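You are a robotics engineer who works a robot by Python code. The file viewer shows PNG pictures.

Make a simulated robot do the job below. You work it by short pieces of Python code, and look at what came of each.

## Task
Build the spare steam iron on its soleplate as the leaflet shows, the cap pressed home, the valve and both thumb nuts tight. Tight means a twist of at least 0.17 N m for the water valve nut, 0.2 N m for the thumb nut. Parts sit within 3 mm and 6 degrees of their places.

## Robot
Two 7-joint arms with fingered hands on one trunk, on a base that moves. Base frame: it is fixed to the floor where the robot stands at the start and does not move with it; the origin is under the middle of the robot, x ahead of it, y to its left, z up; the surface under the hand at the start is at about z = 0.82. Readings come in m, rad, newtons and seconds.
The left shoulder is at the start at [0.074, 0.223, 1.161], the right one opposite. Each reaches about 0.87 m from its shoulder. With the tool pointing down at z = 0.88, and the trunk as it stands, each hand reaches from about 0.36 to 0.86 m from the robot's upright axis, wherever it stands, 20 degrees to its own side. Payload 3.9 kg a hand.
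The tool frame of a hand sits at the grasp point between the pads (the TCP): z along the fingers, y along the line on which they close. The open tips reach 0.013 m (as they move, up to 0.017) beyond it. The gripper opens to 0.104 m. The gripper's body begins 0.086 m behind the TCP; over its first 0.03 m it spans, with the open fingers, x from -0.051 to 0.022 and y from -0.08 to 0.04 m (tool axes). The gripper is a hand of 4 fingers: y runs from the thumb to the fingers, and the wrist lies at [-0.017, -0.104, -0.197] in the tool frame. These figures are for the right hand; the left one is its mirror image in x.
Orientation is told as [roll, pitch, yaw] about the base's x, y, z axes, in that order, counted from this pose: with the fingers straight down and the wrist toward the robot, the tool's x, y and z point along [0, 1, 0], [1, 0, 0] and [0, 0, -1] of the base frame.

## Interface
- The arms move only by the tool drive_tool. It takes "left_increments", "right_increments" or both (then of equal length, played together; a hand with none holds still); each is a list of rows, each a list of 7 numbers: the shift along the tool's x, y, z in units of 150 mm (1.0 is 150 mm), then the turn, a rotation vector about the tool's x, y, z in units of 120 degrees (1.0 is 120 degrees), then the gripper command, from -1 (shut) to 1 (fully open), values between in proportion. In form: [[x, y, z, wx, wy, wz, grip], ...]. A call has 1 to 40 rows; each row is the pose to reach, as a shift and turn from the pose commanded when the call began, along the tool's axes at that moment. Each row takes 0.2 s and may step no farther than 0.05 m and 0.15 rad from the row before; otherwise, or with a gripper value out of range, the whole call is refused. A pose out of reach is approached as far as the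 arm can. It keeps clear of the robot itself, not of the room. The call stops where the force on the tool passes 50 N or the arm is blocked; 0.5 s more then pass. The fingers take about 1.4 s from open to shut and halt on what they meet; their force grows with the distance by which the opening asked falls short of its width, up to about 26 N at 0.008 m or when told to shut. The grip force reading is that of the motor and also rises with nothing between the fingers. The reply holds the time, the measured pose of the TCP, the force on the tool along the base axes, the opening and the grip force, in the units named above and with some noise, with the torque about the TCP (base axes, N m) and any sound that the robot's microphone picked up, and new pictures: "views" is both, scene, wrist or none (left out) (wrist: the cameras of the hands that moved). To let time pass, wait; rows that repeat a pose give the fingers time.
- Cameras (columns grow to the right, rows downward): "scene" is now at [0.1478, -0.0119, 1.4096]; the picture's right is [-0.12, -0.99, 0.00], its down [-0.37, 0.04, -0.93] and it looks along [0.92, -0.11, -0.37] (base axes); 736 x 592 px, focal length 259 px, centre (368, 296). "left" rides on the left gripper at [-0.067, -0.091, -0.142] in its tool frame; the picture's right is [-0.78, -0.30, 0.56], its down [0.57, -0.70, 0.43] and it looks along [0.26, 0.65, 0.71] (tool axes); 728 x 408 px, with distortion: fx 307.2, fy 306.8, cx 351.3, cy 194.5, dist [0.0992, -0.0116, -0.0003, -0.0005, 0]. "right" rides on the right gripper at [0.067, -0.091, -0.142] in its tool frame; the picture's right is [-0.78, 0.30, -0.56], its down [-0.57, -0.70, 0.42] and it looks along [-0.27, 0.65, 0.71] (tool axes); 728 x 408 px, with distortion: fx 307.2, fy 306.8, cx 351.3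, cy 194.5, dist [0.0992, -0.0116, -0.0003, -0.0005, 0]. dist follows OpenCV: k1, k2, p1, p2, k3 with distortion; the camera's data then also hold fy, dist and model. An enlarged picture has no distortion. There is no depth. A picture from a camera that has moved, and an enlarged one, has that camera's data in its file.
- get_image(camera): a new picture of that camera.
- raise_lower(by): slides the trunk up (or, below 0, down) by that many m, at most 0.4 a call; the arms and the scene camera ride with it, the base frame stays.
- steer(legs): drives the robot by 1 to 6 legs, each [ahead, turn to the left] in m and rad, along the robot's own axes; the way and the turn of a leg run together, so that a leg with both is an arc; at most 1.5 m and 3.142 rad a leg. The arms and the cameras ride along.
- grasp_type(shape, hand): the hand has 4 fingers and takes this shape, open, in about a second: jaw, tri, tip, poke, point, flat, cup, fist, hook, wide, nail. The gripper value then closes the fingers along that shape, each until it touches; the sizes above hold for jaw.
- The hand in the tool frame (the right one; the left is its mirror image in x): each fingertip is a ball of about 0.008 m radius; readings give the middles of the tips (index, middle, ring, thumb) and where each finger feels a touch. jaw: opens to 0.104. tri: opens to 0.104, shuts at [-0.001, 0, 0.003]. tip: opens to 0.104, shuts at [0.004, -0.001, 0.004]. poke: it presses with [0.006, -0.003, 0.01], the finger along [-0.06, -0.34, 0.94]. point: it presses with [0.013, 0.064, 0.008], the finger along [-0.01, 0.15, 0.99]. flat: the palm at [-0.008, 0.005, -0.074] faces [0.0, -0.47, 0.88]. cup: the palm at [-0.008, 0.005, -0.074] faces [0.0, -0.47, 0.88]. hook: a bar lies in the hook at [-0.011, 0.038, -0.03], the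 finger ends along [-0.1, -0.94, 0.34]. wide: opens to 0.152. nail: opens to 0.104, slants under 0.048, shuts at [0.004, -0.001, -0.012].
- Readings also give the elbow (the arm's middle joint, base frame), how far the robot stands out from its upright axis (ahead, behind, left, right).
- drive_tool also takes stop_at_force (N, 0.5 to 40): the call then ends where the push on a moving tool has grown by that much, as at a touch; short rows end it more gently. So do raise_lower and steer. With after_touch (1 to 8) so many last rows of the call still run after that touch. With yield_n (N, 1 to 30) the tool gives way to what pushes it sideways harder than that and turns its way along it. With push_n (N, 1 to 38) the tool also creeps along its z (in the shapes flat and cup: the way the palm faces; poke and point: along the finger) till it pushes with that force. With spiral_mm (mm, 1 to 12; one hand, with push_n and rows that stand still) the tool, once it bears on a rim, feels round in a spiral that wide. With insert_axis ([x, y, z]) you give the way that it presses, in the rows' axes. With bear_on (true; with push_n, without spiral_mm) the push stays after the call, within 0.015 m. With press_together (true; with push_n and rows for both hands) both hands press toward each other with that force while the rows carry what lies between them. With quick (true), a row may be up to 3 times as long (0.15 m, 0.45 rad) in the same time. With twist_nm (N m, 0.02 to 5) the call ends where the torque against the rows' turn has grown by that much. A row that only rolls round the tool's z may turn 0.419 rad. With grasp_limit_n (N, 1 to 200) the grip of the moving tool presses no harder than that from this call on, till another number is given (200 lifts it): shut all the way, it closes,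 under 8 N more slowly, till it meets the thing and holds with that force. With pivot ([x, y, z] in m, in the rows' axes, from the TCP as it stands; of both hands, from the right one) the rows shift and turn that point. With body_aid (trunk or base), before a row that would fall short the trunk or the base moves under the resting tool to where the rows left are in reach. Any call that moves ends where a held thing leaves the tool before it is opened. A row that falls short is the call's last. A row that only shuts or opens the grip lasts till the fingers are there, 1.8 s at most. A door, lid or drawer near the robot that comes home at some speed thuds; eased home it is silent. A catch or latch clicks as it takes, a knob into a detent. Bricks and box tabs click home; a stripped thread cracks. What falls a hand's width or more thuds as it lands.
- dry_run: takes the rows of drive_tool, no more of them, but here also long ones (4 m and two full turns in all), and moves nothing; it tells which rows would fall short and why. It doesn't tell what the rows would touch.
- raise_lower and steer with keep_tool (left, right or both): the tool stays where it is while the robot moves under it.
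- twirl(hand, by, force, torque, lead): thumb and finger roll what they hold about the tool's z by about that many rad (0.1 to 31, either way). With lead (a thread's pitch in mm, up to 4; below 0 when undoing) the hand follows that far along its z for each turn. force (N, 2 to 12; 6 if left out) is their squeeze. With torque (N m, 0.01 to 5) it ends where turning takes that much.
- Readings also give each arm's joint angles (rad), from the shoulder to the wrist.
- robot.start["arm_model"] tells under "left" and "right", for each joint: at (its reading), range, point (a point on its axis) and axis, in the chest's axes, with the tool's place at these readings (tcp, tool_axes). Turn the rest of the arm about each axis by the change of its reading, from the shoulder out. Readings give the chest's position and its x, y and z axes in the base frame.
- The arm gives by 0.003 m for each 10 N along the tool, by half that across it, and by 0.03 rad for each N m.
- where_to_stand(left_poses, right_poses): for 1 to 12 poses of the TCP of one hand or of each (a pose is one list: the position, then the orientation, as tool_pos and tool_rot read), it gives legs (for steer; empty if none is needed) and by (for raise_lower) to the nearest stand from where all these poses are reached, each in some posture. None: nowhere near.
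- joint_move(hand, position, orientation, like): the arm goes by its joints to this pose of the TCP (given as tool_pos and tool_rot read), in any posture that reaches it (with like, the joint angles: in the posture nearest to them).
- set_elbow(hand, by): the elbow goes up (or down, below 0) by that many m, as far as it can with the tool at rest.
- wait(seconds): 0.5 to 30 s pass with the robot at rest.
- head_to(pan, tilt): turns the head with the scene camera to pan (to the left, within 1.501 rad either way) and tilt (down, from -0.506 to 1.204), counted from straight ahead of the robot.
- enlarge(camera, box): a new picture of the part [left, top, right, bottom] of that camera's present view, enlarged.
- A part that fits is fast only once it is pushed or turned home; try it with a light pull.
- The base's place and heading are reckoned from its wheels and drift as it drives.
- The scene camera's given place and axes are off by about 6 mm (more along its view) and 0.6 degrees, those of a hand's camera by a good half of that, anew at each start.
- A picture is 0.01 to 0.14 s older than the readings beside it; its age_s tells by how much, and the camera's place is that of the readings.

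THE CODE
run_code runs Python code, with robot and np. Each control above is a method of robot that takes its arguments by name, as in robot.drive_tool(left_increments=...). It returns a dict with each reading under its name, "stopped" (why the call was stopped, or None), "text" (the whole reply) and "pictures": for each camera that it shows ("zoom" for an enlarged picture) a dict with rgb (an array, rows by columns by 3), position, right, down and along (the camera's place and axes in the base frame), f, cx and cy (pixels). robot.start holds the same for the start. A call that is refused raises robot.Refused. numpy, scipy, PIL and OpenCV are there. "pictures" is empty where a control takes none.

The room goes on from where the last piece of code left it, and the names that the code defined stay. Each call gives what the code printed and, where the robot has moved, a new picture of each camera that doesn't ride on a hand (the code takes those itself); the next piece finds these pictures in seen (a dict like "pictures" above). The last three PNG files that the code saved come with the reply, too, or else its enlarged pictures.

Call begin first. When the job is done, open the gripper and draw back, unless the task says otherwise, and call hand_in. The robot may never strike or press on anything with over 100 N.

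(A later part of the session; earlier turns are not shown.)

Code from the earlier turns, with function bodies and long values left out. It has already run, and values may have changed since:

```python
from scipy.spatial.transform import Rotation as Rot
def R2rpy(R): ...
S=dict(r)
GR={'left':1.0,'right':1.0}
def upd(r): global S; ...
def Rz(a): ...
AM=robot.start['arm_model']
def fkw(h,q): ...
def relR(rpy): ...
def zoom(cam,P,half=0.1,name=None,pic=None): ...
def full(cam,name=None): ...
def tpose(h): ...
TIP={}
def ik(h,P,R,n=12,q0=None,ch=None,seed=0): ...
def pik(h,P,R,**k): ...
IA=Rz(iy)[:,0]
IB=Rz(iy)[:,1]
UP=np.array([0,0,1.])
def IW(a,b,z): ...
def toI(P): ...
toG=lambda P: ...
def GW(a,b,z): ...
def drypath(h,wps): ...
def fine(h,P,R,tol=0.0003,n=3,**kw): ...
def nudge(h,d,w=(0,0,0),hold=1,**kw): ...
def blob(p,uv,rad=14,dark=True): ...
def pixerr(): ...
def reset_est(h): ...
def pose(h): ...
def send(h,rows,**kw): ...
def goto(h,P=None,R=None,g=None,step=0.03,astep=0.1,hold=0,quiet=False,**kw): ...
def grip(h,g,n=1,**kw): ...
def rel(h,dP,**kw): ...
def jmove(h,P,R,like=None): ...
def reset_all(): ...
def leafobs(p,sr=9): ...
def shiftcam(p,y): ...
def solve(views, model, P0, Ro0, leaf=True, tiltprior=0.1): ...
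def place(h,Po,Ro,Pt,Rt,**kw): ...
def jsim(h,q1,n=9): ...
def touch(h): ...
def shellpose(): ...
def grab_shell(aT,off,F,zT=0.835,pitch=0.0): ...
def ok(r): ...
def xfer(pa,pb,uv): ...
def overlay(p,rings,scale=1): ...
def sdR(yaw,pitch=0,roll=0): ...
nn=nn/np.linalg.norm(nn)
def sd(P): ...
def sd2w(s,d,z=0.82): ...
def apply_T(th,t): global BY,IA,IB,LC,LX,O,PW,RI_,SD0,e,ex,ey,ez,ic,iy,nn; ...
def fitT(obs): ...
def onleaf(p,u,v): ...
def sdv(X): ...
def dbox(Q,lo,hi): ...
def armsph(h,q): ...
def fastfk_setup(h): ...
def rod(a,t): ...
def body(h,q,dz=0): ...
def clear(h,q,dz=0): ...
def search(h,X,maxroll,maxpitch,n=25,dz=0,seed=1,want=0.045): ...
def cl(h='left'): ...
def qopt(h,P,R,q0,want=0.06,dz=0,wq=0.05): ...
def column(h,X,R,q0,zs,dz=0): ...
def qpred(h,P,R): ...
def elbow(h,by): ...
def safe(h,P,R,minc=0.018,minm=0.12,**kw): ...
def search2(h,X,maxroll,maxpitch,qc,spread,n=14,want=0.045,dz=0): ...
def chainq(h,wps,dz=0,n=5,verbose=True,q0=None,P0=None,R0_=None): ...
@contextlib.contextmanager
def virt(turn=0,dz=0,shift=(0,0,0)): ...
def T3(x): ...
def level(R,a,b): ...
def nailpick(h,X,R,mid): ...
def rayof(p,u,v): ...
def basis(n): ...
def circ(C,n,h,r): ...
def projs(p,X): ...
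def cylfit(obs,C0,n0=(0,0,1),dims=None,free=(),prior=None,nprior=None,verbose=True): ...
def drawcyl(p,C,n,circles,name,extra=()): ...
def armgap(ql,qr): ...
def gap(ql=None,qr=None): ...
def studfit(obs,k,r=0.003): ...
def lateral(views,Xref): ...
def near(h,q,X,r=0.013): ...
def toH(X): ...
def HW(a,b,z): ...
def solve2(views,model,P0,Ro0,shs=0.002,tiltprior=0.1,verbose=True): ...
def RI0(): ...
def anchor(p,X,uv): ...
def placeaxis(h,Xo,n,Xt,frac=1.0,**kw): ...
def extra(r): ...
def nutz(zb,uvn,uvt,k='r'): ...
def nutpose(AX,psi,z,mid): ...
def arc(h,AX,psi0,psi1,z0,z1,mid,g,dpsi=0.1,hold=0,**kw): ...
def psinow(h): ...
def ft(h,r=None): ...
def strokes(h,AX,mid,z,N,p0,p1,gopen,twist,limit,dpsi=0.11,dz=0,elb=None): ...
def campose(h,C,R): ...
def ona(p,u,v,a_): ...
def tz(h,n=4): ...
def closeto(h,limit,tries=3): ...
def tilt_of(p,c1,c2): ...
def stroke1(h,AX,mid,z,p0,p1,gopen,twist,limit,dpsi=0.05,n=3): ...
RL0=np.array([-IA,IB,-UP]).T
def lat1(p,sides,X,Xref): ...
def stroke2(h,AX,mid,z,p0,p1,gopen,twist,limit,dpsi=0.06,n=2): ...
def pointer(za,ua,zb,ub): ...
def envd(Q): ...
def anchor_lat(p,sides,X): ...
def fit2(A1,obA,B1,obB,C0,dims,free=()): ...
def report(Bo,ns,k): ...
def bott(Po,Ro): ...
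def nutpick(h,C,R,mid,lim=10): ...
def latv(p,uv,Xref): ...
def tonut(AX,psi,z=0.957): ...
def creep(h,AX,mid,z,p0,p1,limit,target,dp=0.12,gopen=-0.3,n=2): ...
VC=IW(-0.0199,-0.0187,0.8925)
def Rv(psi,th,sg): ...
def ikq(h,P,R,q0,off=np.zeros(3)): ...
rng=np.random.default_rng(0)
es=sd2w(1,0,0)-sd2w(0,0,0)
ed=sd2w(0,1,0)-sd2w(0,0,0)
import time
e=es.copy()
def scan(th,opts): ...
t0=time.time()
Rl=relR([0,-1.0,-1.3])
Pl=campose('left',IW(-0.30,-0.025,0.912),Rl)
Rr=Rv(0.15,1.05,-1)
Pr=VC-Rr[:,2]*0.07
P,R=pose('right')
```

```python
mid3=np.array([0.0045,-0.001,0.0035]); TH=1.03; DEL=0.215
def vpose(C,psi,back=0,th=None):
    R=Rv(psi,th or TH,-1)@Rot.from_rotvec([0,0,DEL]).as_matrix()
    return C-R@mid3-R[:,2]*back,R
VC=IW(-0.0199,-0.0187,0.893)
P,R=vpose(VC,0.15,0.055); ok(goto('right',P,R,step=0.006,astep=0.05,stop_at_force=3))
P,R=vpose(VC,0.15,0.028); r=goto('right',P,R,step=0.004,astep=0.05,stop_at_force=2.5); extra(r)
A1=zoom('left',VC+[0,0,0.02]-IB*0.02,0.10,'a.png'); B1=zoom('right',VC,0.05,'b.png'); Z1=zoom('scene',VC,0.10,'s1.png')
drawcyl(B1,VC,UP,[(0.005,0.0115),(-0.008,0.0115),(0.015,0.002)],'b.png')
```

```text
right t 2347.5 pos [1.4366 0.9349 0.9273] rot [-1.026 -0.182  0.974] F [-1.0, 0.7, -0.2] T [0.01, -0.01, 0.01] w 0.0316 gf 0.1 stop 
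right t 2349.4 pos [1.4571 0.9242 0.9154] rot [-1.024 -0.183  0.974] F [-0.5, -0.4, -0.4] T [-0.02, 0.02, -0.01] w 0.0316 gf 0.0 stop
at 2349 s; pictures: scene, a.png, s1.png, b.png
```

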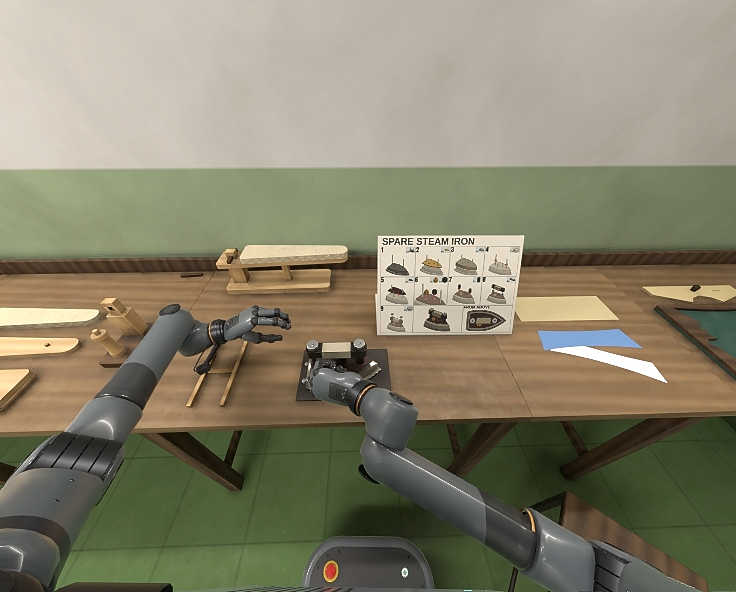

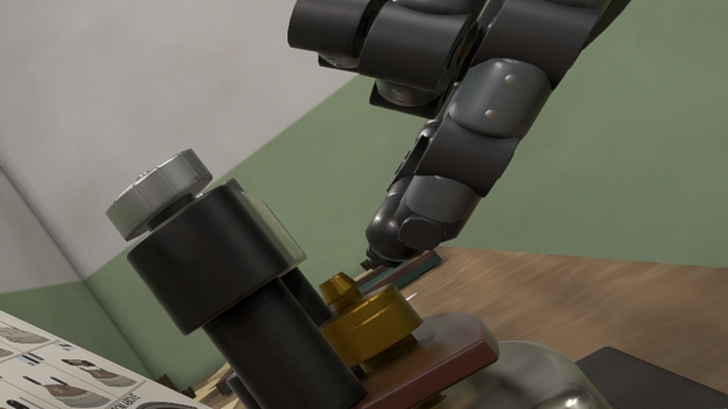

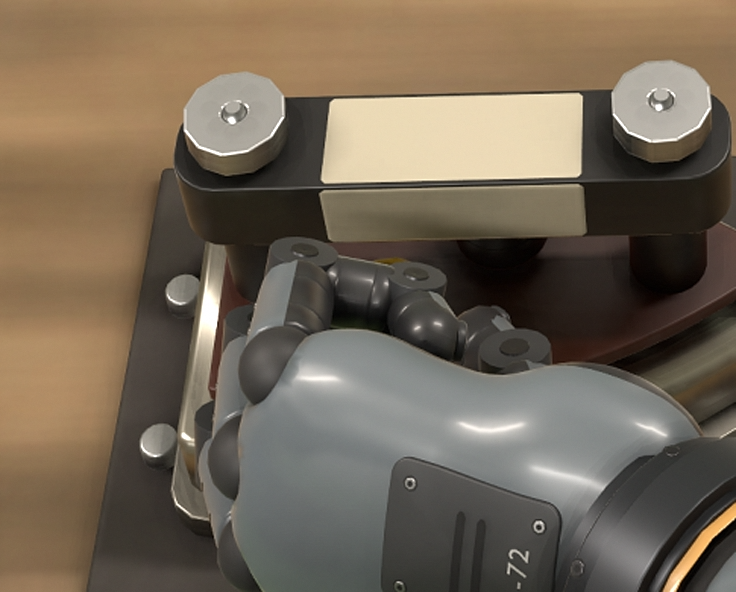

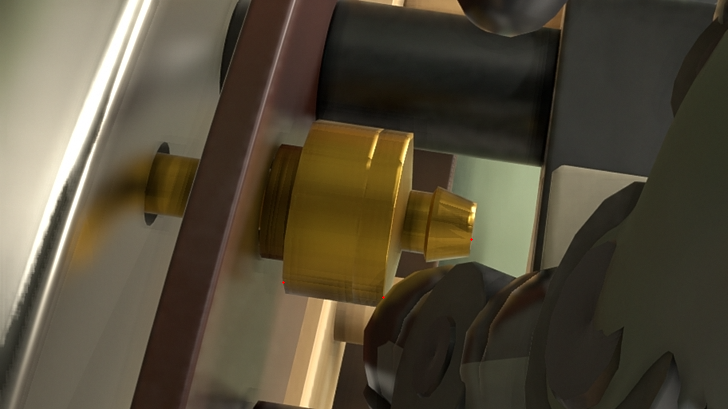

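```python
THV=1.03; TH=np.linspace(0,2*np.pi,721)
def vpose(C,psi,back=0,th=None):
    R=Rv(psi,th or THV,-1)@Rot.from_rotvec([0,0,DEL]).as_matrix()
    return C-R@mid3-R[:,2]*back,R
drawcyl(B1,VC,UP,[(0.005,0.0115),(-0.008,0.0115),(0.015,0.003)],'b.png')
A1=zoom('left',VC+[0,0,0.005],0.04,'a.png')
P,R=pose('right'); tips=[P+R@np.array(t) for t in (S['right_fingertips'][0],S['right_fingertips'][3])]
drawcyl(A1,VC,UP,[(0.005,0.0115),(-0.008,0.0115),(0.015,0.003)],'a.png',extra=tips)
```

```text
at 2349 s; pictures: b.png, a.png
```

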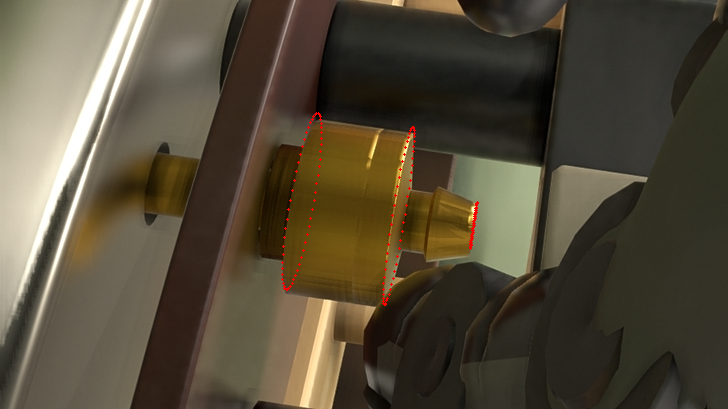

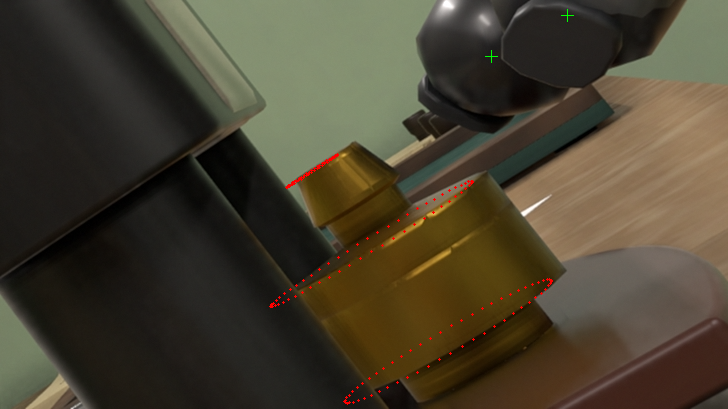

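```python
VC=IW(-0.0198,-0.0199,0.8928)
P,R=vpose(VC,0.2,0.012); r=goto('right',P,R,step=0.003,astep=0.05,stop_at_force=2.0); extra(r)
if not r['stopped']:
    P,R=vpose(VC,0.2,0.0); r=goto('right',P,R,step=0.002,astep=0.05,stop_at_force=2.0); extra(r)
A1=zoom('left',VC+[0,0,0.02]-IB*0.01,0.075,'a.png'); B1=zoom('right',VC,0.05,'b.png')
print(S['right_touch'])
```

```text
right t 2351.0 pos [1.4681 0.9171 0.904 ] rot [-1.019 -0.183  1.017] F [-0.1, 0.5, 0.4] T [0.0, 0.01, -0.01] w 0.0316 gf 0.1 stop 

right t 2352.5 pos [1.4779 0.9124 0.8978] rot [-1.019 -0.181  1.016] F [0.4, -0.3, -0.3] T [0.04, 0.01, -0.03] w 0.0316 gf 0.1 stop 

Traceback (most recent call last):
  File "code330", line 6, in <module>
    print(S['right_touch'])
          ~^^^^^^^^^^^^^^^
KeyError: 'right_touch'
at 2353 s; pictures: scene, a.png, b.png
```

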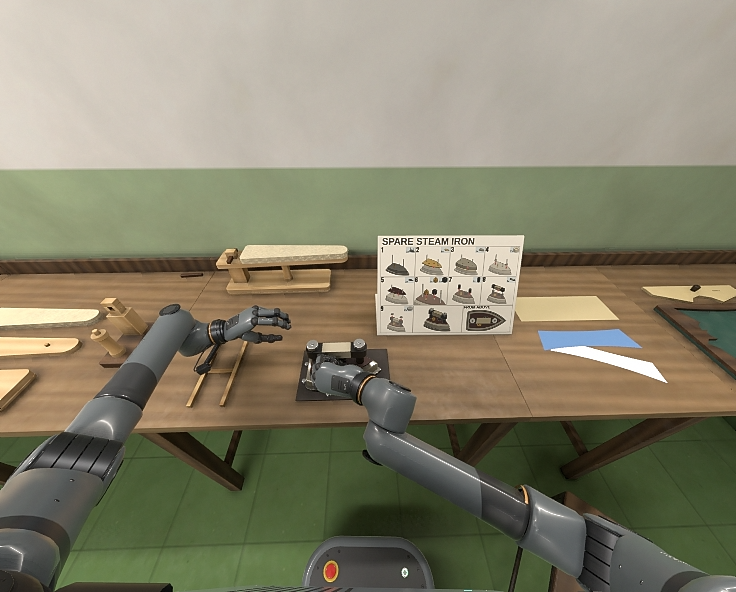

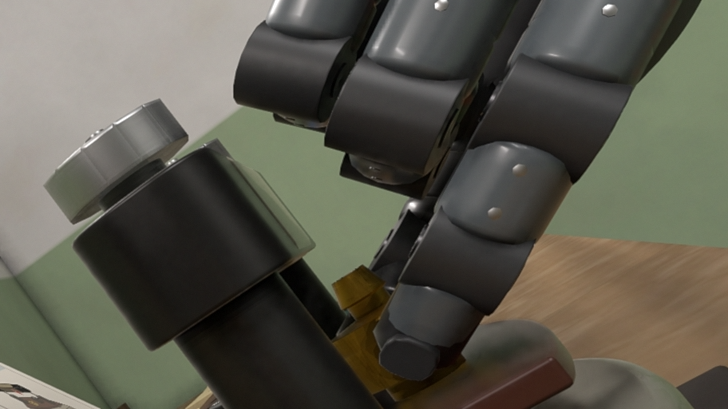

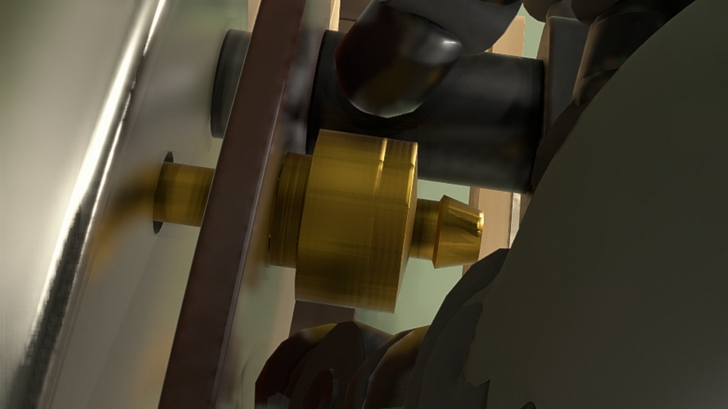

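```python
PS={'v':0.2}
def varc(p1,g,dpsi=0.05,hold=0,C=None,**kw):
    C=VC if C is None else C
    P0,R0_=pose('right'); p0=vpsi(); n=max(1,int(np.ceil(abs(p1-p0)/dpsi))); rows=[]
    for t in list(np.linspace(0,1,n+1)[1:])+[1]*hold:
        P,R=vpose(C,p0+(p1-p0)*t)
        rows.append(list(R0_.T@(P-P0)/0.15)+list(Rot.from_matrix(R0_.T@R).as_rotvec()/np.radians(120))+[g])
    GR['right']=g
    return send('right',rows,**kw)
def vpsi():
    z=pose('right')[1][:,2]; return np.arctan2(-z@IA,z@IB)
print(vpsi())
send('right',[[0,0,0,0,0,0,-0.43]]); GR['right']=-0.43
r=varc(0.5,-0.43,0.04,stop_at_force=1.8); print(vpsi(),r['stopped'],S.get('right_touch'),S['right_ft_force'],S['right_grip_width']); extra(r)
A1=zoom('left',VC+[0,0,0.02]-IB*0.01,0.075,'a.png'); B1=zoom('right',VC,0.05,'b.png'); Z1=zoom('scene',VC,0.10,'s1.png')
```

```text
0.19915265698585474
0.500864888251415 None [None, None, None, [-0.0056, -0.0296, 0.0054]] [-0.5, 0.8, -0.1] 0.0293
at 2355 s; pictures: scene, a.png, b.png, s1.png
```

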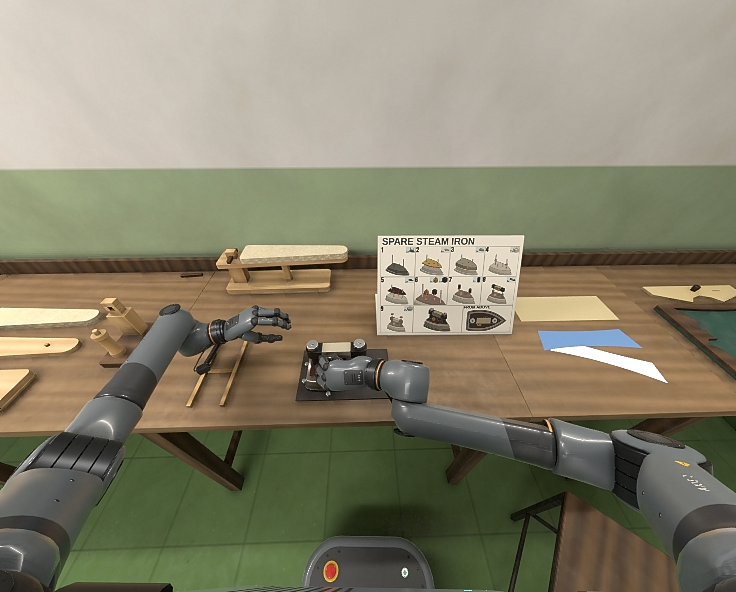

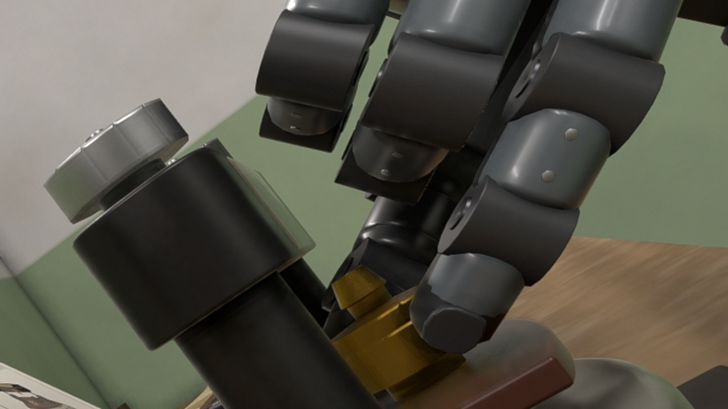

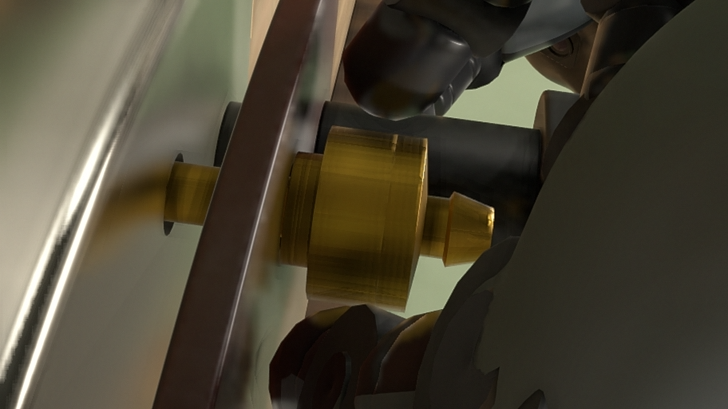

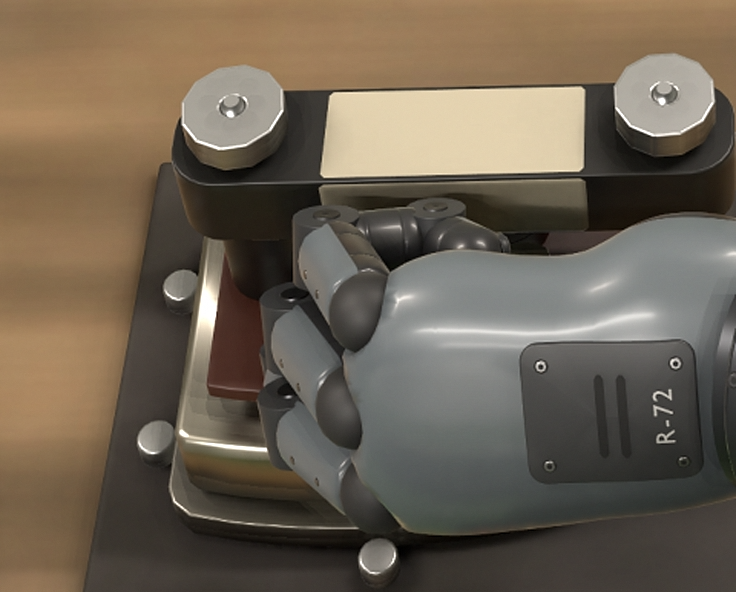

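```python
r=varc(0.40,-0.43,0.04,hold=1); print(S.get('right_touch'))
r=closeto('right',8); P,R=pose('right'); print(S['right_grip_width'],S['right_finger_force'],S['right_ft_force'],S['right_torque']); extra(r)
def vtouch():
    P,R=pose('right')
    for nm_,t in zip(('idx','mid','ring','thumb'),S.get('right_touch') or []):
        if t is not None:
            X=P+R@np.array(t)-VC; print('   touch',nm_,(np.array([X@IA,X@IB,X[2]])*1e3).round(1),end='')
    print()
vtouch(); print(S['right_fingertips'])
A1=zoom('left',VC+[0,0,0.02]-IB*0.01,0.075,'a.png'); B1=zoom('right',VC,0.05,'b.png')
```

```text
None
0.0179 7.6 [0.4, 1.0, 0.2] [0.04, -0.01, 0.0]

   touch idx [-10.7  -3.3  -0.1]   touch thumb [10.7  5.1  2.8]
[[0.0083, 0.0142, 0.0039], [-0.0118, -0.0018, -0.0564], [-0.0299, -0.0052, -0.0639], [-0.0001, -0.0179, 0.0029]]
at 2359 s; pictures: scene, a.png, b.png
```

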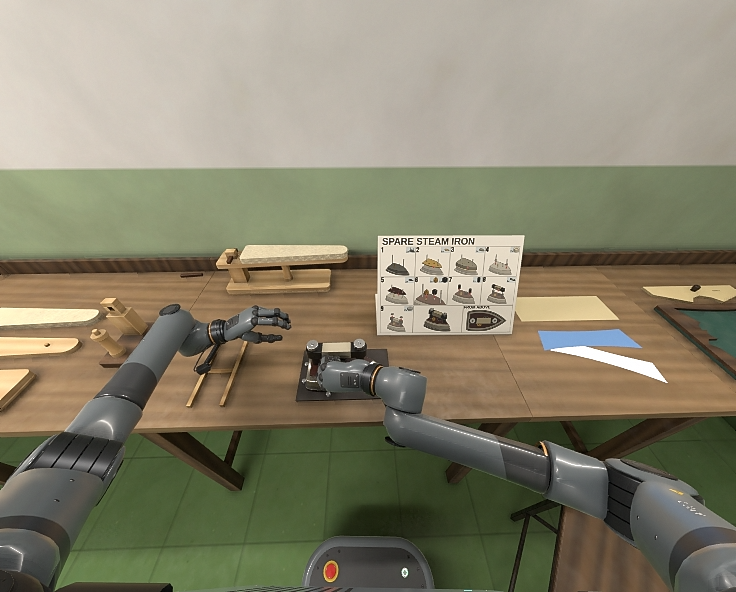

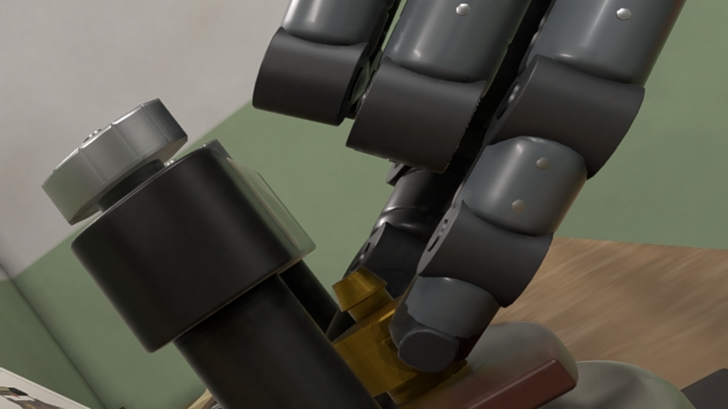

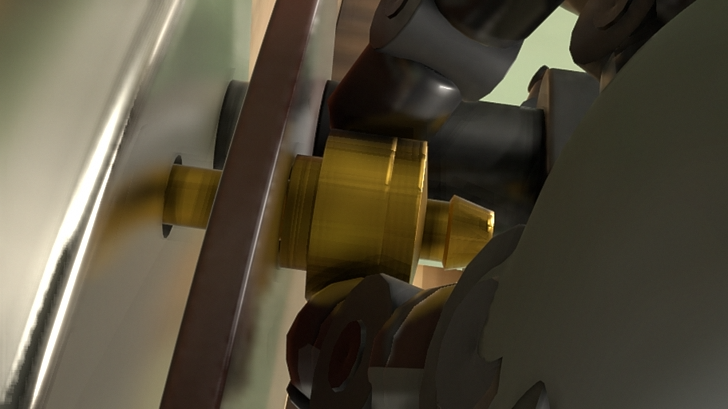

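```python
def vstroke(p0,p1,limit,target,dp=0.15,n=2,regrip=True):
    if regrip:
        send('right',[[0,0,0,0,0,0,-0.45]]); GR['right']=-0.45
        r=varc(p0,-0.45,0.07,hold=1)
        if S.get('right_touch'): vtouch()
    r=closeto('right',limit,4); T1,F1=tz('right',1); print('closed w %.4f gf %.1f'%(S['right_grip_width'],S['right_finger_force']),'T',T1.round(2),'F',F1.round(1))
    p=p0; Tm=0; hd_=[]
    while p-dp>=p1-1e-6:
        r=varc(p-dp,-1,0.04,hold=1); p-=dp
        hd_=[l for l in r['text'].split('\n') if 'heard' in l]
        T1,F1=tz('right',n); Tm=(T1[2]*n+r['right_torque'][2])/(n+1)+np.cross(pose('right')[0]-VC,F1)[2]
        print('psi %.2f Tz %.3f'%(p,Tm),'Txy',T1[:2].round(2),'F(a,b,z)',np.array([F1@IA,F1@IB,F1[2]]).round(1),'w %.4f gf %.1f'%(S['right_grip_width'],S['right_finger_force']),hd_,r['stopped'] or '',end=''); vtouch()
        if Tm>=target or hd_ or r['stopped'] or np.linalg.norm(F1)>10: break
    return Tm,hd_
vstroke(0.40,-0.2,20,0.24,regrip=False)
A1=zoom('left',VC+[0,0,0.02]-IB*0.01,0.075,'a.png'); B1=zoom('right',VC,0.05,'b.png')
```

```text
closed w 0.0155 gf 20.3 T [ 0.03  0.   -0.01] F [ 0.1 -0.3 -2.5]
psi 0.25 Tz 0.029 Txy [-0.08  0.06] F(a,b,z) [-1.3 -1.1 -2.2] w 0.0149 gf 20.3 []    touch idx [-10.6  -1.8   0.1]   touch thumb [12.   3.6  2.1]
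psi 0.10 Tz 0.029 Txy [-0.05  0.04] F(a,b,z) [-1.3 -1.  -2.6] w 0.0148 gf 19.8 []    touch idx [-11.5   0.1   1.1]   touch thumb [11.8  1.7  1. ]
psi -0.05 Tz 0.026 Txy [-0.06  0.08] F(a,b,z) [-0.8 -0.7 -1.8] w 0.0146 gf 20.3 []    touch idx [-11.4   1.2   0.6]   touch thumb [12.2 -0.3  0.7]
psi -0.20 Tz 0.005 Txy [-0.02  0.06] F(a,b,z) [-2.3 -0.9 -3.2] w 0.0146 gf 19.9 []    touch idx [-10.3   2.6  -0. ]   touch thumb [11.1 -2.2  1.1]
at 2369 s; pictures: scene, a.png, b.png
```

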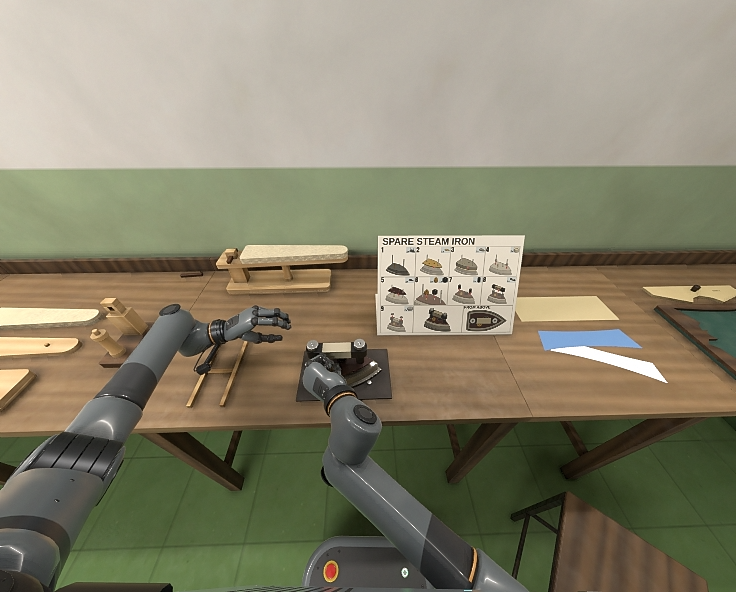

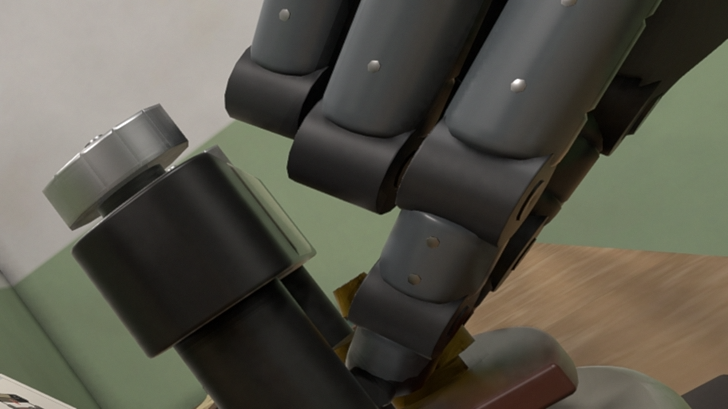

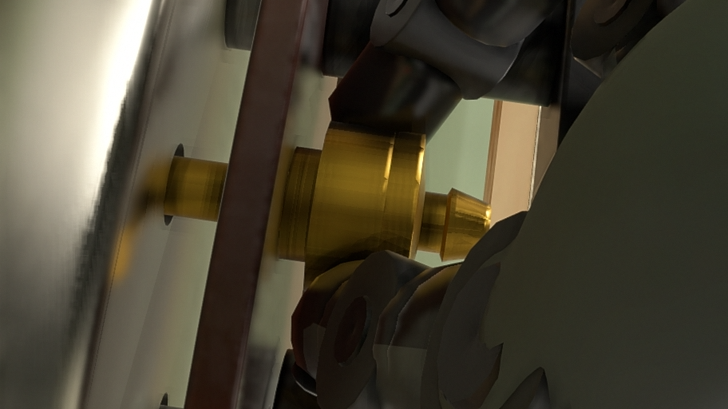

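```python
for k in range(6):
    Tm,hd_=vstroke(0.40,-0.2,18,0.22,dp=0.3,n=1)
    if Tm>0.12 or hd_: break
A1=zoom('left',VC+[0,0,0.0]-IB*0.01,0.075,'a.png'); B1=zoom('right',VC,0.05,'b.png')
```

```text
closed w 0.0162 gf 17.6 T [0.06 0.05 0.04] F [-1.9  1.2  0. ]
psi 0.10 Tz 0.004 Txy [ 0.02 -0.01] F(a,b,z) [-2.1 -3.  -0.3] w 0.0157 gf 18.0 []    touch idx [-11.9  -0.2   0.5]   touch thumb [10.7  1.2  2.2]
psi -0.20 Tz 0.083 Txy [0.03 0.03] F(a,b,z) [-3.1 -2.9 -0. ] w 0.0152 gf 17.6 []    touch idx [-10.7   3.3  -0.6]   touch thumb [10.2 -1.8  1.9]
closed w 0.0199 gf 8.1 T [ 0.01 -0.03 -0.05] F [-0.8  0.   0.2]
psi 0.10 Tz 0.084 Txy [ 0.02 -0.01] F(a,b,z) [-2.  -2.3 -0.1] w 0.0185 gf 18.0 []    touch idx [-11.2  -1.6   0.5]   touch thumb [11.1  1.6  1.8]
psi -0.20 Tz 0.104 Txy [0.   0.03] F(a,b,z) [-3.9 -3.5 -0. ] w 0.0177 gf 17.8 []    touch idx [-11.    1.8   1.4]   touch thumb [11.1 -1.6  2.4]
closed w 0.0197 gf 8.7 T [0.01 0.   0.03] F [-0.6 -1.1  0.1]
psi 0.10 Tz 0.059 Txy [ 0.03 -0.01] F(a,b,z) [-1.3 -0.6 -0.2] w 0.0179 gf 7.3 []    touch idx [-12.   -1.2  -0.4]   touch thumb [9.9 2.8 2.3]
psi -0.20 Tz 0.104 Txy [-0.01 -0.01] F(a,b,z) [-1.3 -1.  -0.3] w 0.0167 gf 14.5 []    touch idx [-12.5   3.3  -0.5]   touch thumb [10.8 -1.7  1.6]
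closed w 0.0176 gf 18.3 T [ 0.    0.01 -0.05] F [-1.2 -1.7 -0.1]
psi 0.10 Tz 0.149 Txy [ 0.01 -0.01] F(a,b,z) [-0.8 -1.3 -0.2] w 0.0170 gf 17.9 []    touch idx [-10.9  -0.3   0.4]   touch thumb [12.   2.5  1.2]
psi -0.20 Tz 0.125 Txy [-0.01  0.02] F(a,b,z) [-0.5 -1.5  0.2] w 0.0166 gf 18.0 []    touch idx [-11.5   2.   -0.4]   touch thumb [12.1 -1.7  1.5]
at 2421 s; pictures: scene, a.png, b.png
```

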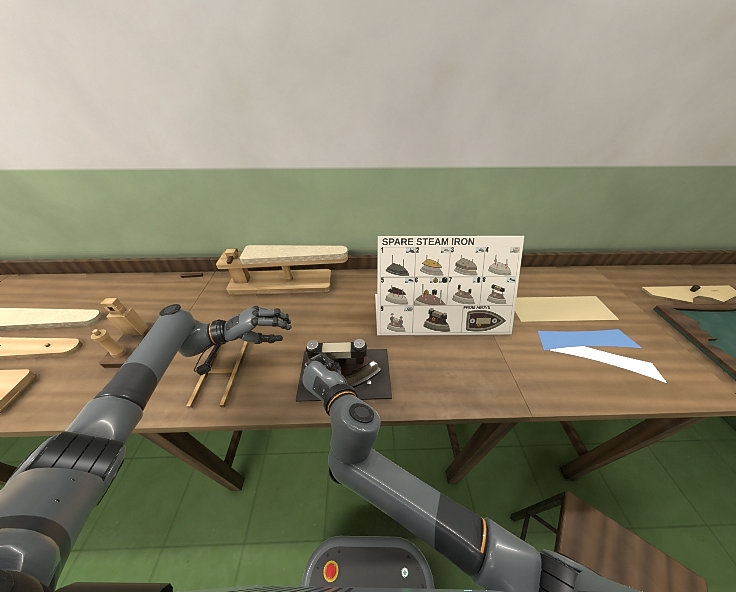

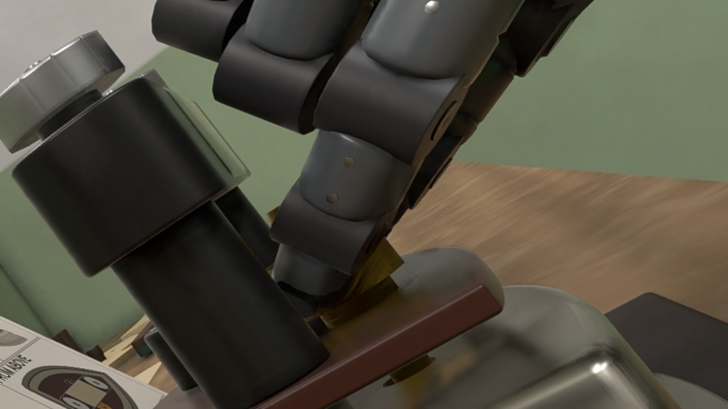

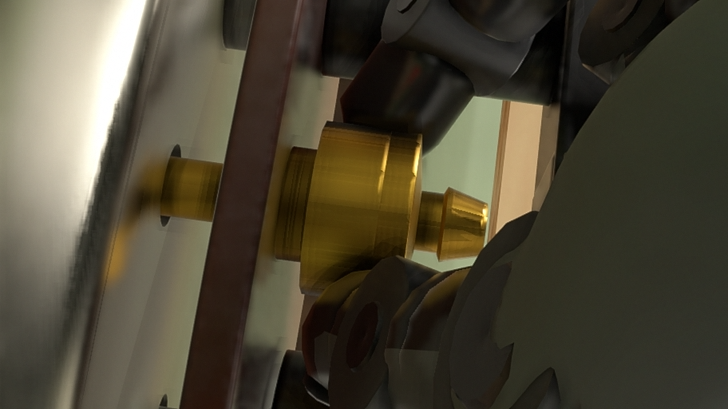

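```python
VC=VC-0.0004*IA-0.0003*IB
for k in range(3):
    Tm,hd_=vstroke(0.40,-0.2,23,0.24,dp=0.2,n=2)
    if Tm>0.23 or hd_: break
A1=zoom('left',IW(-0.0198,-0.0199,0.8928)-IB*0.01,0.075,'a.png'); B1=zoom('right',VC,0.05,'b.png')
```

```text
closed w 0.0135 gf 22.9 T [-0.03 -0.02 -0.1 ] F [-0.6  0.  -2.9]
psi 0.20 Tz 0.147 Txy [-0.02  0.05] F(a,b,z) [ 0.5 -1.6 -2.7] w 0.0131 gf 23.4 []    touch idx [-10.2  -1.3   0.7]   touch thumb [12.5  3.2  2.1]
psi 0.00 Tz 0.196 Txy [-0.04  0.04] F(a,b,z) [-1.8 -0.7 -1.6] w 0.0130 gf 23.0 []    touch idx [-10.7   0.6   0.7]   touch thumb [12.5 -0.2  2.7]
psi -0.20 Tz 0.222 Txy [-0.02  0.04] F(a,b,z) [-2.5 -0.  -1. ] w 0.0130 gf 22.6 []    touch idx [-9.9  2.3 -0.5]   touch thumb [11.9 -1.6  1.8]
closed w 0.0181 gf 23.5 T [ 0.09  0.   -0.01] F [-2.3 -0.9 -0.2]
psi 0.20 Tz 0.100 Txy [0.04 0.02] F(a,b,z) [ 1.1 -1.7  0.1] w 0.0181 gf 23.1 []    touch idx [-10.7  -2.2   1.1]   touch thumb [11.9  3.3  1. ]
psi 0.00 Tz 0.183 Txy [0.   0.05] F(a,b,z) [-0.4 -1.   0.1] w 0.0169 gf 23.3 []    touch idx [-10.9  -1.4   1.4]   touch thumb [11.6  0.4  2.8]
psi -0.20 Tz 0.221 Txy [-0.04  0.12] F(a,b,z) [ 1.2 -4.1  0.1] w 0.0162 gf 23.3 []    touch idx [-11.2   2.1   0.9]   touch thumb [11.5 -1.8  1.7]
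closed w 0.0153 gf 23.4 T [0.06 0.01 0.05] F [-2.4  1.5 -0. ]
psi 0.20 Tz 0.129 Txy [0.05 0.02] F(a,b,z) [-1.5 -1.8  0. ] w 0.0148 gf 23.0 []    touch idx [-10.   -2.4   0.6]   touch thumb [12.5  2.1  2.2]
psi 0.00 Tz 0.179 Txy [0.02 0.06] F(a,b,z) [-1.9 -4.  -0.3] w 0.0138 gf 22.7 []    touch idx [-9.9  0.4 -0.1]   touch thumb [13.1  0.2  1.6]
psi -0.20 Tz 0.071 Txy [0.04 0.06] F(a,b,z) [-3.3 -9.1  0.1] w 0.0135 gf 22.5 []    touch idx [-8.8  2.4  0.7]   touch thumb [10.2 -2.3  1.3]
at 2463 s; pictures: scene, a.png, b.png
```

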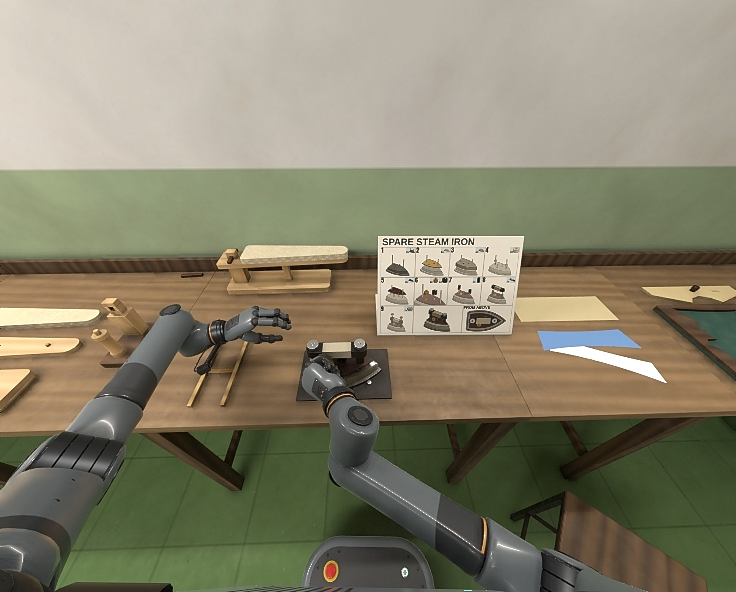

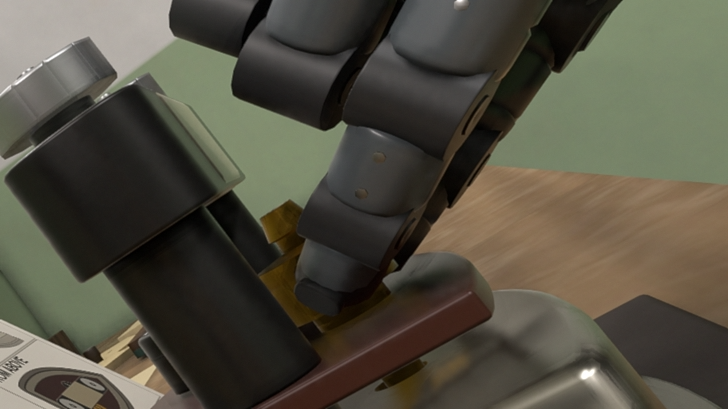

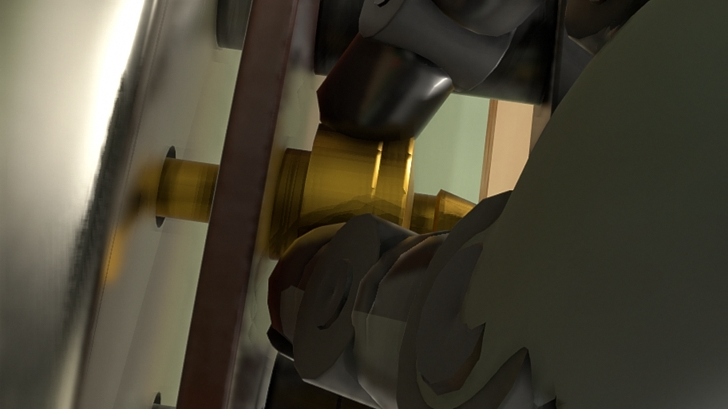

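```python
r=varc(-0.08,-1,0.05)
VC=IW(-0.0200,-0.0192,0.8925)
for k in range(2):
    Tm,hd_=vstroke(0.38,-0.22,25,0.255,dp=0.15,n=2)
    if Tm>0.25 or hd_: break
A1=zoom('left',IW(-0.0198,-0.0199,0.8928)-IB*0.01,0.075,'a.png'); B1=zoom('right',VC,0.05,'b.png')
```

```text
closed w 0.0154 gf 24.9 T [ 0.05 -0.02 -0.12] F [-0.1 -0.6  0.2]
psi 0.23 Tz 0.109 Txy [0.04 0.  ] F(a,b,z) [-1.2 -2.2  0. ] w 0.0144 gf 25.3 []    touch idx [-11.5  -2.6  -0.4]   touch thumb [11.   2.9  2.5]
psi 0.08 Tz 0.220 Txy [-0.04  0.03] F(a,b,z) [-1.5  0.3 -0.6] w 0.0144 gf 24.7 []    touch idx [-10.6  -1.1   1.6]   touch thumb [12.5  1.9  2.8]
psi -0.07 Tz 0.173 Txy [-0.03  0.05] F(a,b,z) [-0.  -2.9 -1.7] w 0.0143 gf 25.1 []    touch idx [-11.2   0.9   0.6]   touch thumb [11.7 -1.6  1.8]
psi -0.22 Tz 0.209 Txy [0.01 0.04] F(a,b,z) [-2.8 -3.5 -3.5] w 0.0147 gf 24.9 []    touch idx [-10.8   2.3   1.6]   touch thumb [11.2 -2.4  0.7]
closed w 0.0154 gf 24.8 T [0.09 0.01 0.02] F [-2.4  0.9 -0.6]
psi 0.23 Tz 0.027 Txy [ 0.02 -0.04] F(a,b,z) [ 0.1  2.6 -0.1] w 0.0146 gf 25.4 []    touch idx [-10.8  -3.3   0.3]   touch thumb [10.3  3.   2.4]
psi 0.08 Tz 0.203 Txy [0.02 0.02] F(a,b,z) [-0.5  1.5  0.2] w 0.0151 gf 24.7 []    touch idx [-11.7   0.4   0.7]   touch thumb [12.3  1.9  2. ]
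psi -0.07 Tz 0.112 Txy [0.02 0.02] F(a,b,z) [-1.6 -2.4  0.3] w 0.0149 gf 24.9 []    touch idx [-11.    0.9   0.5]   touch thumb [10.7 -0.8  0.5]
psi -0.22 Tz 0.126 Txy [0.03 0.02] F(a,b,z) [-2.2 -4.7 -0.1] w 0.0151 gf 25.5 []    touch idx [-10.6   1.9   0.1]   touch thumb [11.  -1.9  0.9]
at 2496 s; pictures: scene, a.png, b.png
```

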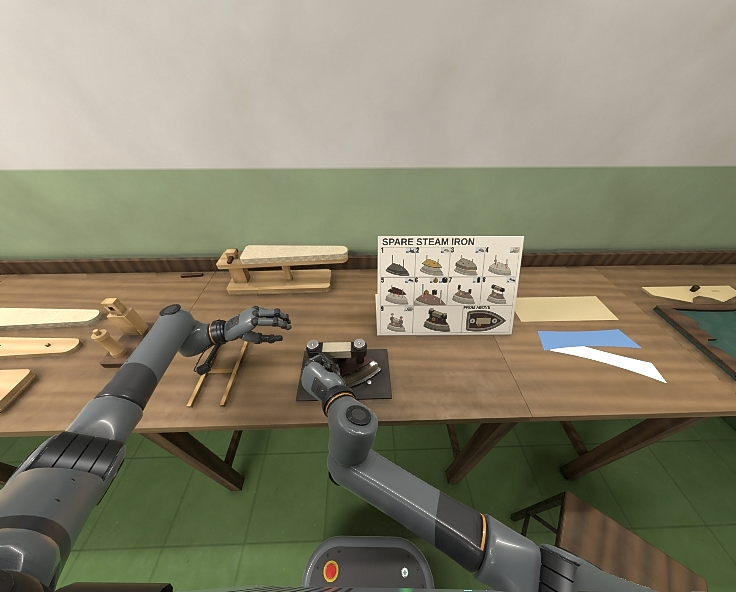

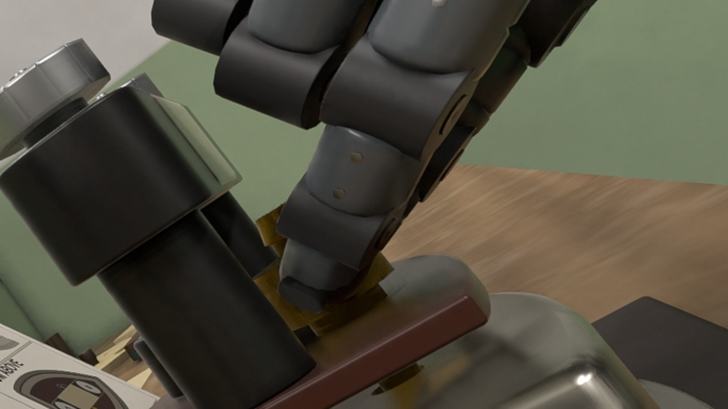

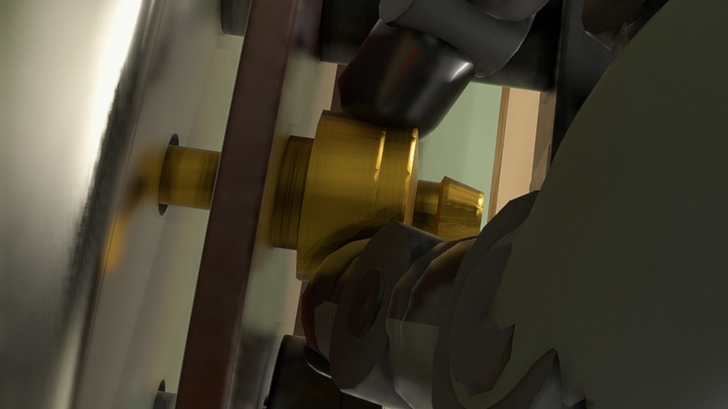

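```python
r=varc(-0.1,-1,0.05)
VC=IW(-0.0203,-0.0178,0.8922)
Tm,hd_=vstroke(0.32,-0.16,26,0.26,dp=0.06,n=2)
A1=zoom('left',IW(-0.0198,-0.0199,0.8928)-IB*0.01,0.075,'a.png'); B1=zoom('right',VC,0.05,'b.png')
```

```text
closed w 0.0172 gf 25.6 T [ 0.07 -0.02  0.  ] F [ 1.5 -0.8  0.1]
psi 0.26 Tz 0.024 Txy [ 0.04 -0.01] F(a,b,z) [-0.8  1.9  0.2] w 0.0168 gf 25.7 []    touch idx [-11.6  -4.4   1. ]   touch thumb [9.9 2.6 3.8]
psi 0.20 Tz 0.030 Txy [-0.04  0.  ] F(a,b,z) [-1.   0.7  0.2] w 0.0187 gf 18.3 []    touch idx [-11.5  -2.1   0.5]   touch thumb [10.1  2.   1.6]
psi 0.14 Tz 0.027 Txy [-0.03  0.02] F(a,b,z) [-0.2  1.3 -0.2] w 0.0182 gf 19.9 []    touch idx [-10.2  -3.1   1.6]   touch thumb [11.6  0.7  1.8]
psi 0.08 Tz 0.060 Txy [0.01 0.02] F(a,b,z) [ 0.   1.8 -0.1] w 0.0178 gf 22.1 []    touch idx [-10.7  -1.1   1.1]   touch thumb [12.2 -0.4  2.6]
psi 0.02 Tz 0.120 Txy [ 0.06 -0.04] F(a,b,z) [0.5 3.  0.1] w 0.0163 gf 25.6 []    touch idx [-9.6 -0.8  1.2]   touch thumb [11.3 -0.5  1.8]
psi -0.04 Tz 0.170 Txy [ 0.04 -0.04] F(a,b,z) [-0.4  3.4 -1.5] w 0.0159 gf 26.5 []    touch idx [-9.7  0.2  0.6]   touch thumb [11.8 -1.6  2.9]
psi -0.10 Tz 0.123 Txy [ 0.05 -0.04] F(a,b,z) [-0.1  1.8 -1.6] w 0.0160 gf 26.5 []    touch idx [-10.1   0.7   0.6]   touch thumb [10.8 -1.5  2.4]
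psi -0.16 Tz 0.187 Txy [ 0.08 -0.07] F(a,b,z) [-2.7  2.1 -3.2] w 0.0160 gf 25.6 []    touch idx [-10.3   1.6   0.2]   touch thumb [11.1 -2.   2.3]
at 2520 s; pictures: scene, a.png, b.png
```

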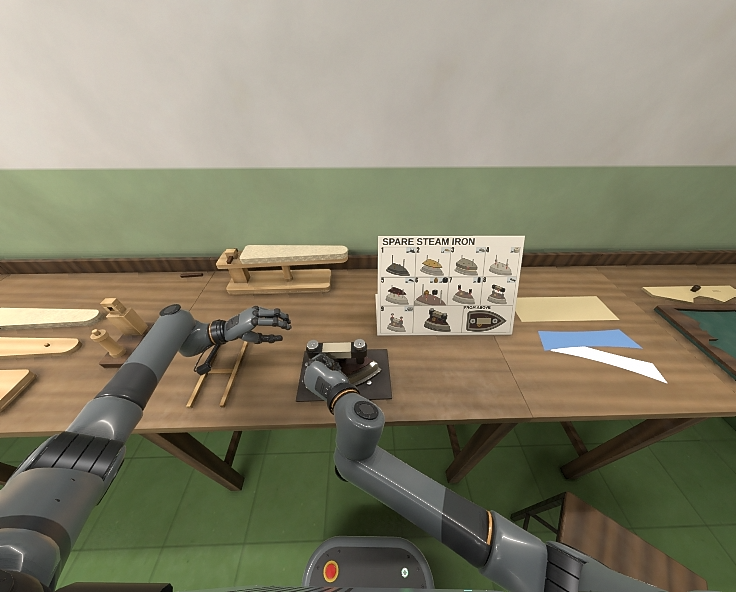

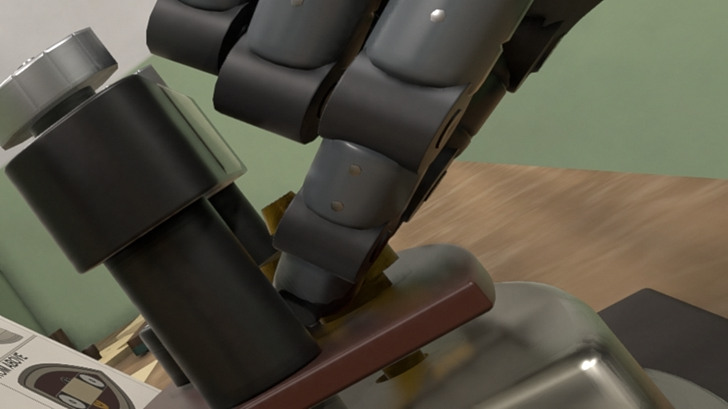

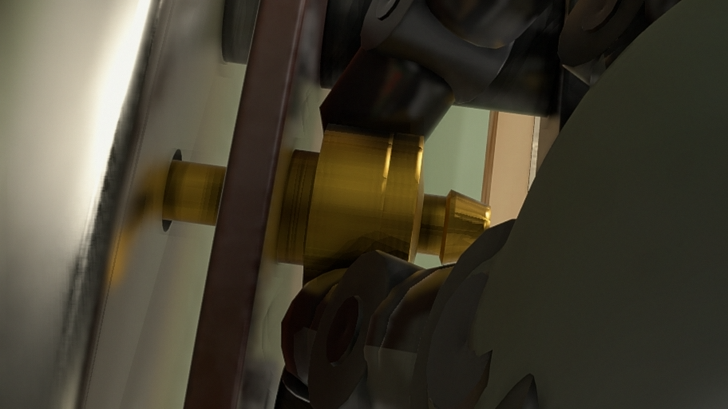

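```python
def vref(name):
    send('right',[[0,0,0,0,0,0,-0.45]]); GR['right']=-0.45
    varc(0.38,-0.45,0.07,hold=2)
    return zoom('right',IW(-0.0200,-0.0195,0.896),0.022,name)
def vhard(p0=0.38,p1=-0.2,dp=0.1):
    r=closeto('right',26,4)
    for k in range(4):
        if S['right_grip_width']<0.0146: break
        varc(p0-0.04,-1,0.04); varc(p0+0.01,-1,0.05,hold=2)
    return vstroke(p0,p1,26,0.27,dp=dp,n=2,regrip=False)
r=varc(-0.08,-1,0.05)
VC=IW(-0.0201,-0.0196,0.8925)
V0=vref('v0.png')
vhard()
r=varc(-0.1,-1,0.05)
V1=vref('v1.png')
```

```text
closed w 0.0154 gf 25.9 T [-0.05  0.04 -0.08] F [-5.6 -0.4  0.2]
psi 0.28 Tz 0.111 Txy [-0.03  0.03] F(a,b,z) [ 3.6 -5.9 -0.1] w 0.0154 gf 26.0 []    touch idx [-11.   -2.7   0.7]   touch thumb [10.8  2.8  2.5]
psi 0.18 Tz 0.145 Txy [0.   0.04] F(a,b,z) [ 2.6 -6.5  0. ] w 0.0158 gf 25.8 []    touch idx [-10.1  -0.9   1.5]   touch thumb [12.  3.  2.]
psi 0.08 Tz 0.173 Txy [0.02 0.06] F(a,b,z) [ 2.6 -9.2 -0. ] w 0.0158 gf 26.5 []    touch idx [-10.4  -0.5   0.1]   touch thumb [11.8  2.2  1. ]
psi -0.02 Tz 0.189 Txy [0.   0.06] F(a,b,z) [ 1.1 -7.8  0.1] w 0.0158 gf 25.8 []    touch idx [-10.1  -0.4  -0.2]   touch thumb [12.6 -0.8  1.5]
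psi -0.12 Tz 0.242 Txy [0.02 0.07] F(a,b,z) [ 0.7 -7.9  0.3] w 0.0158 gf 26.0 []    touch idx [-9.8  1.2  1.3]   touch thumb [12.4 -0.9  3. ]
at 2549 s; pictures: scene, v0.png, v1.png
```

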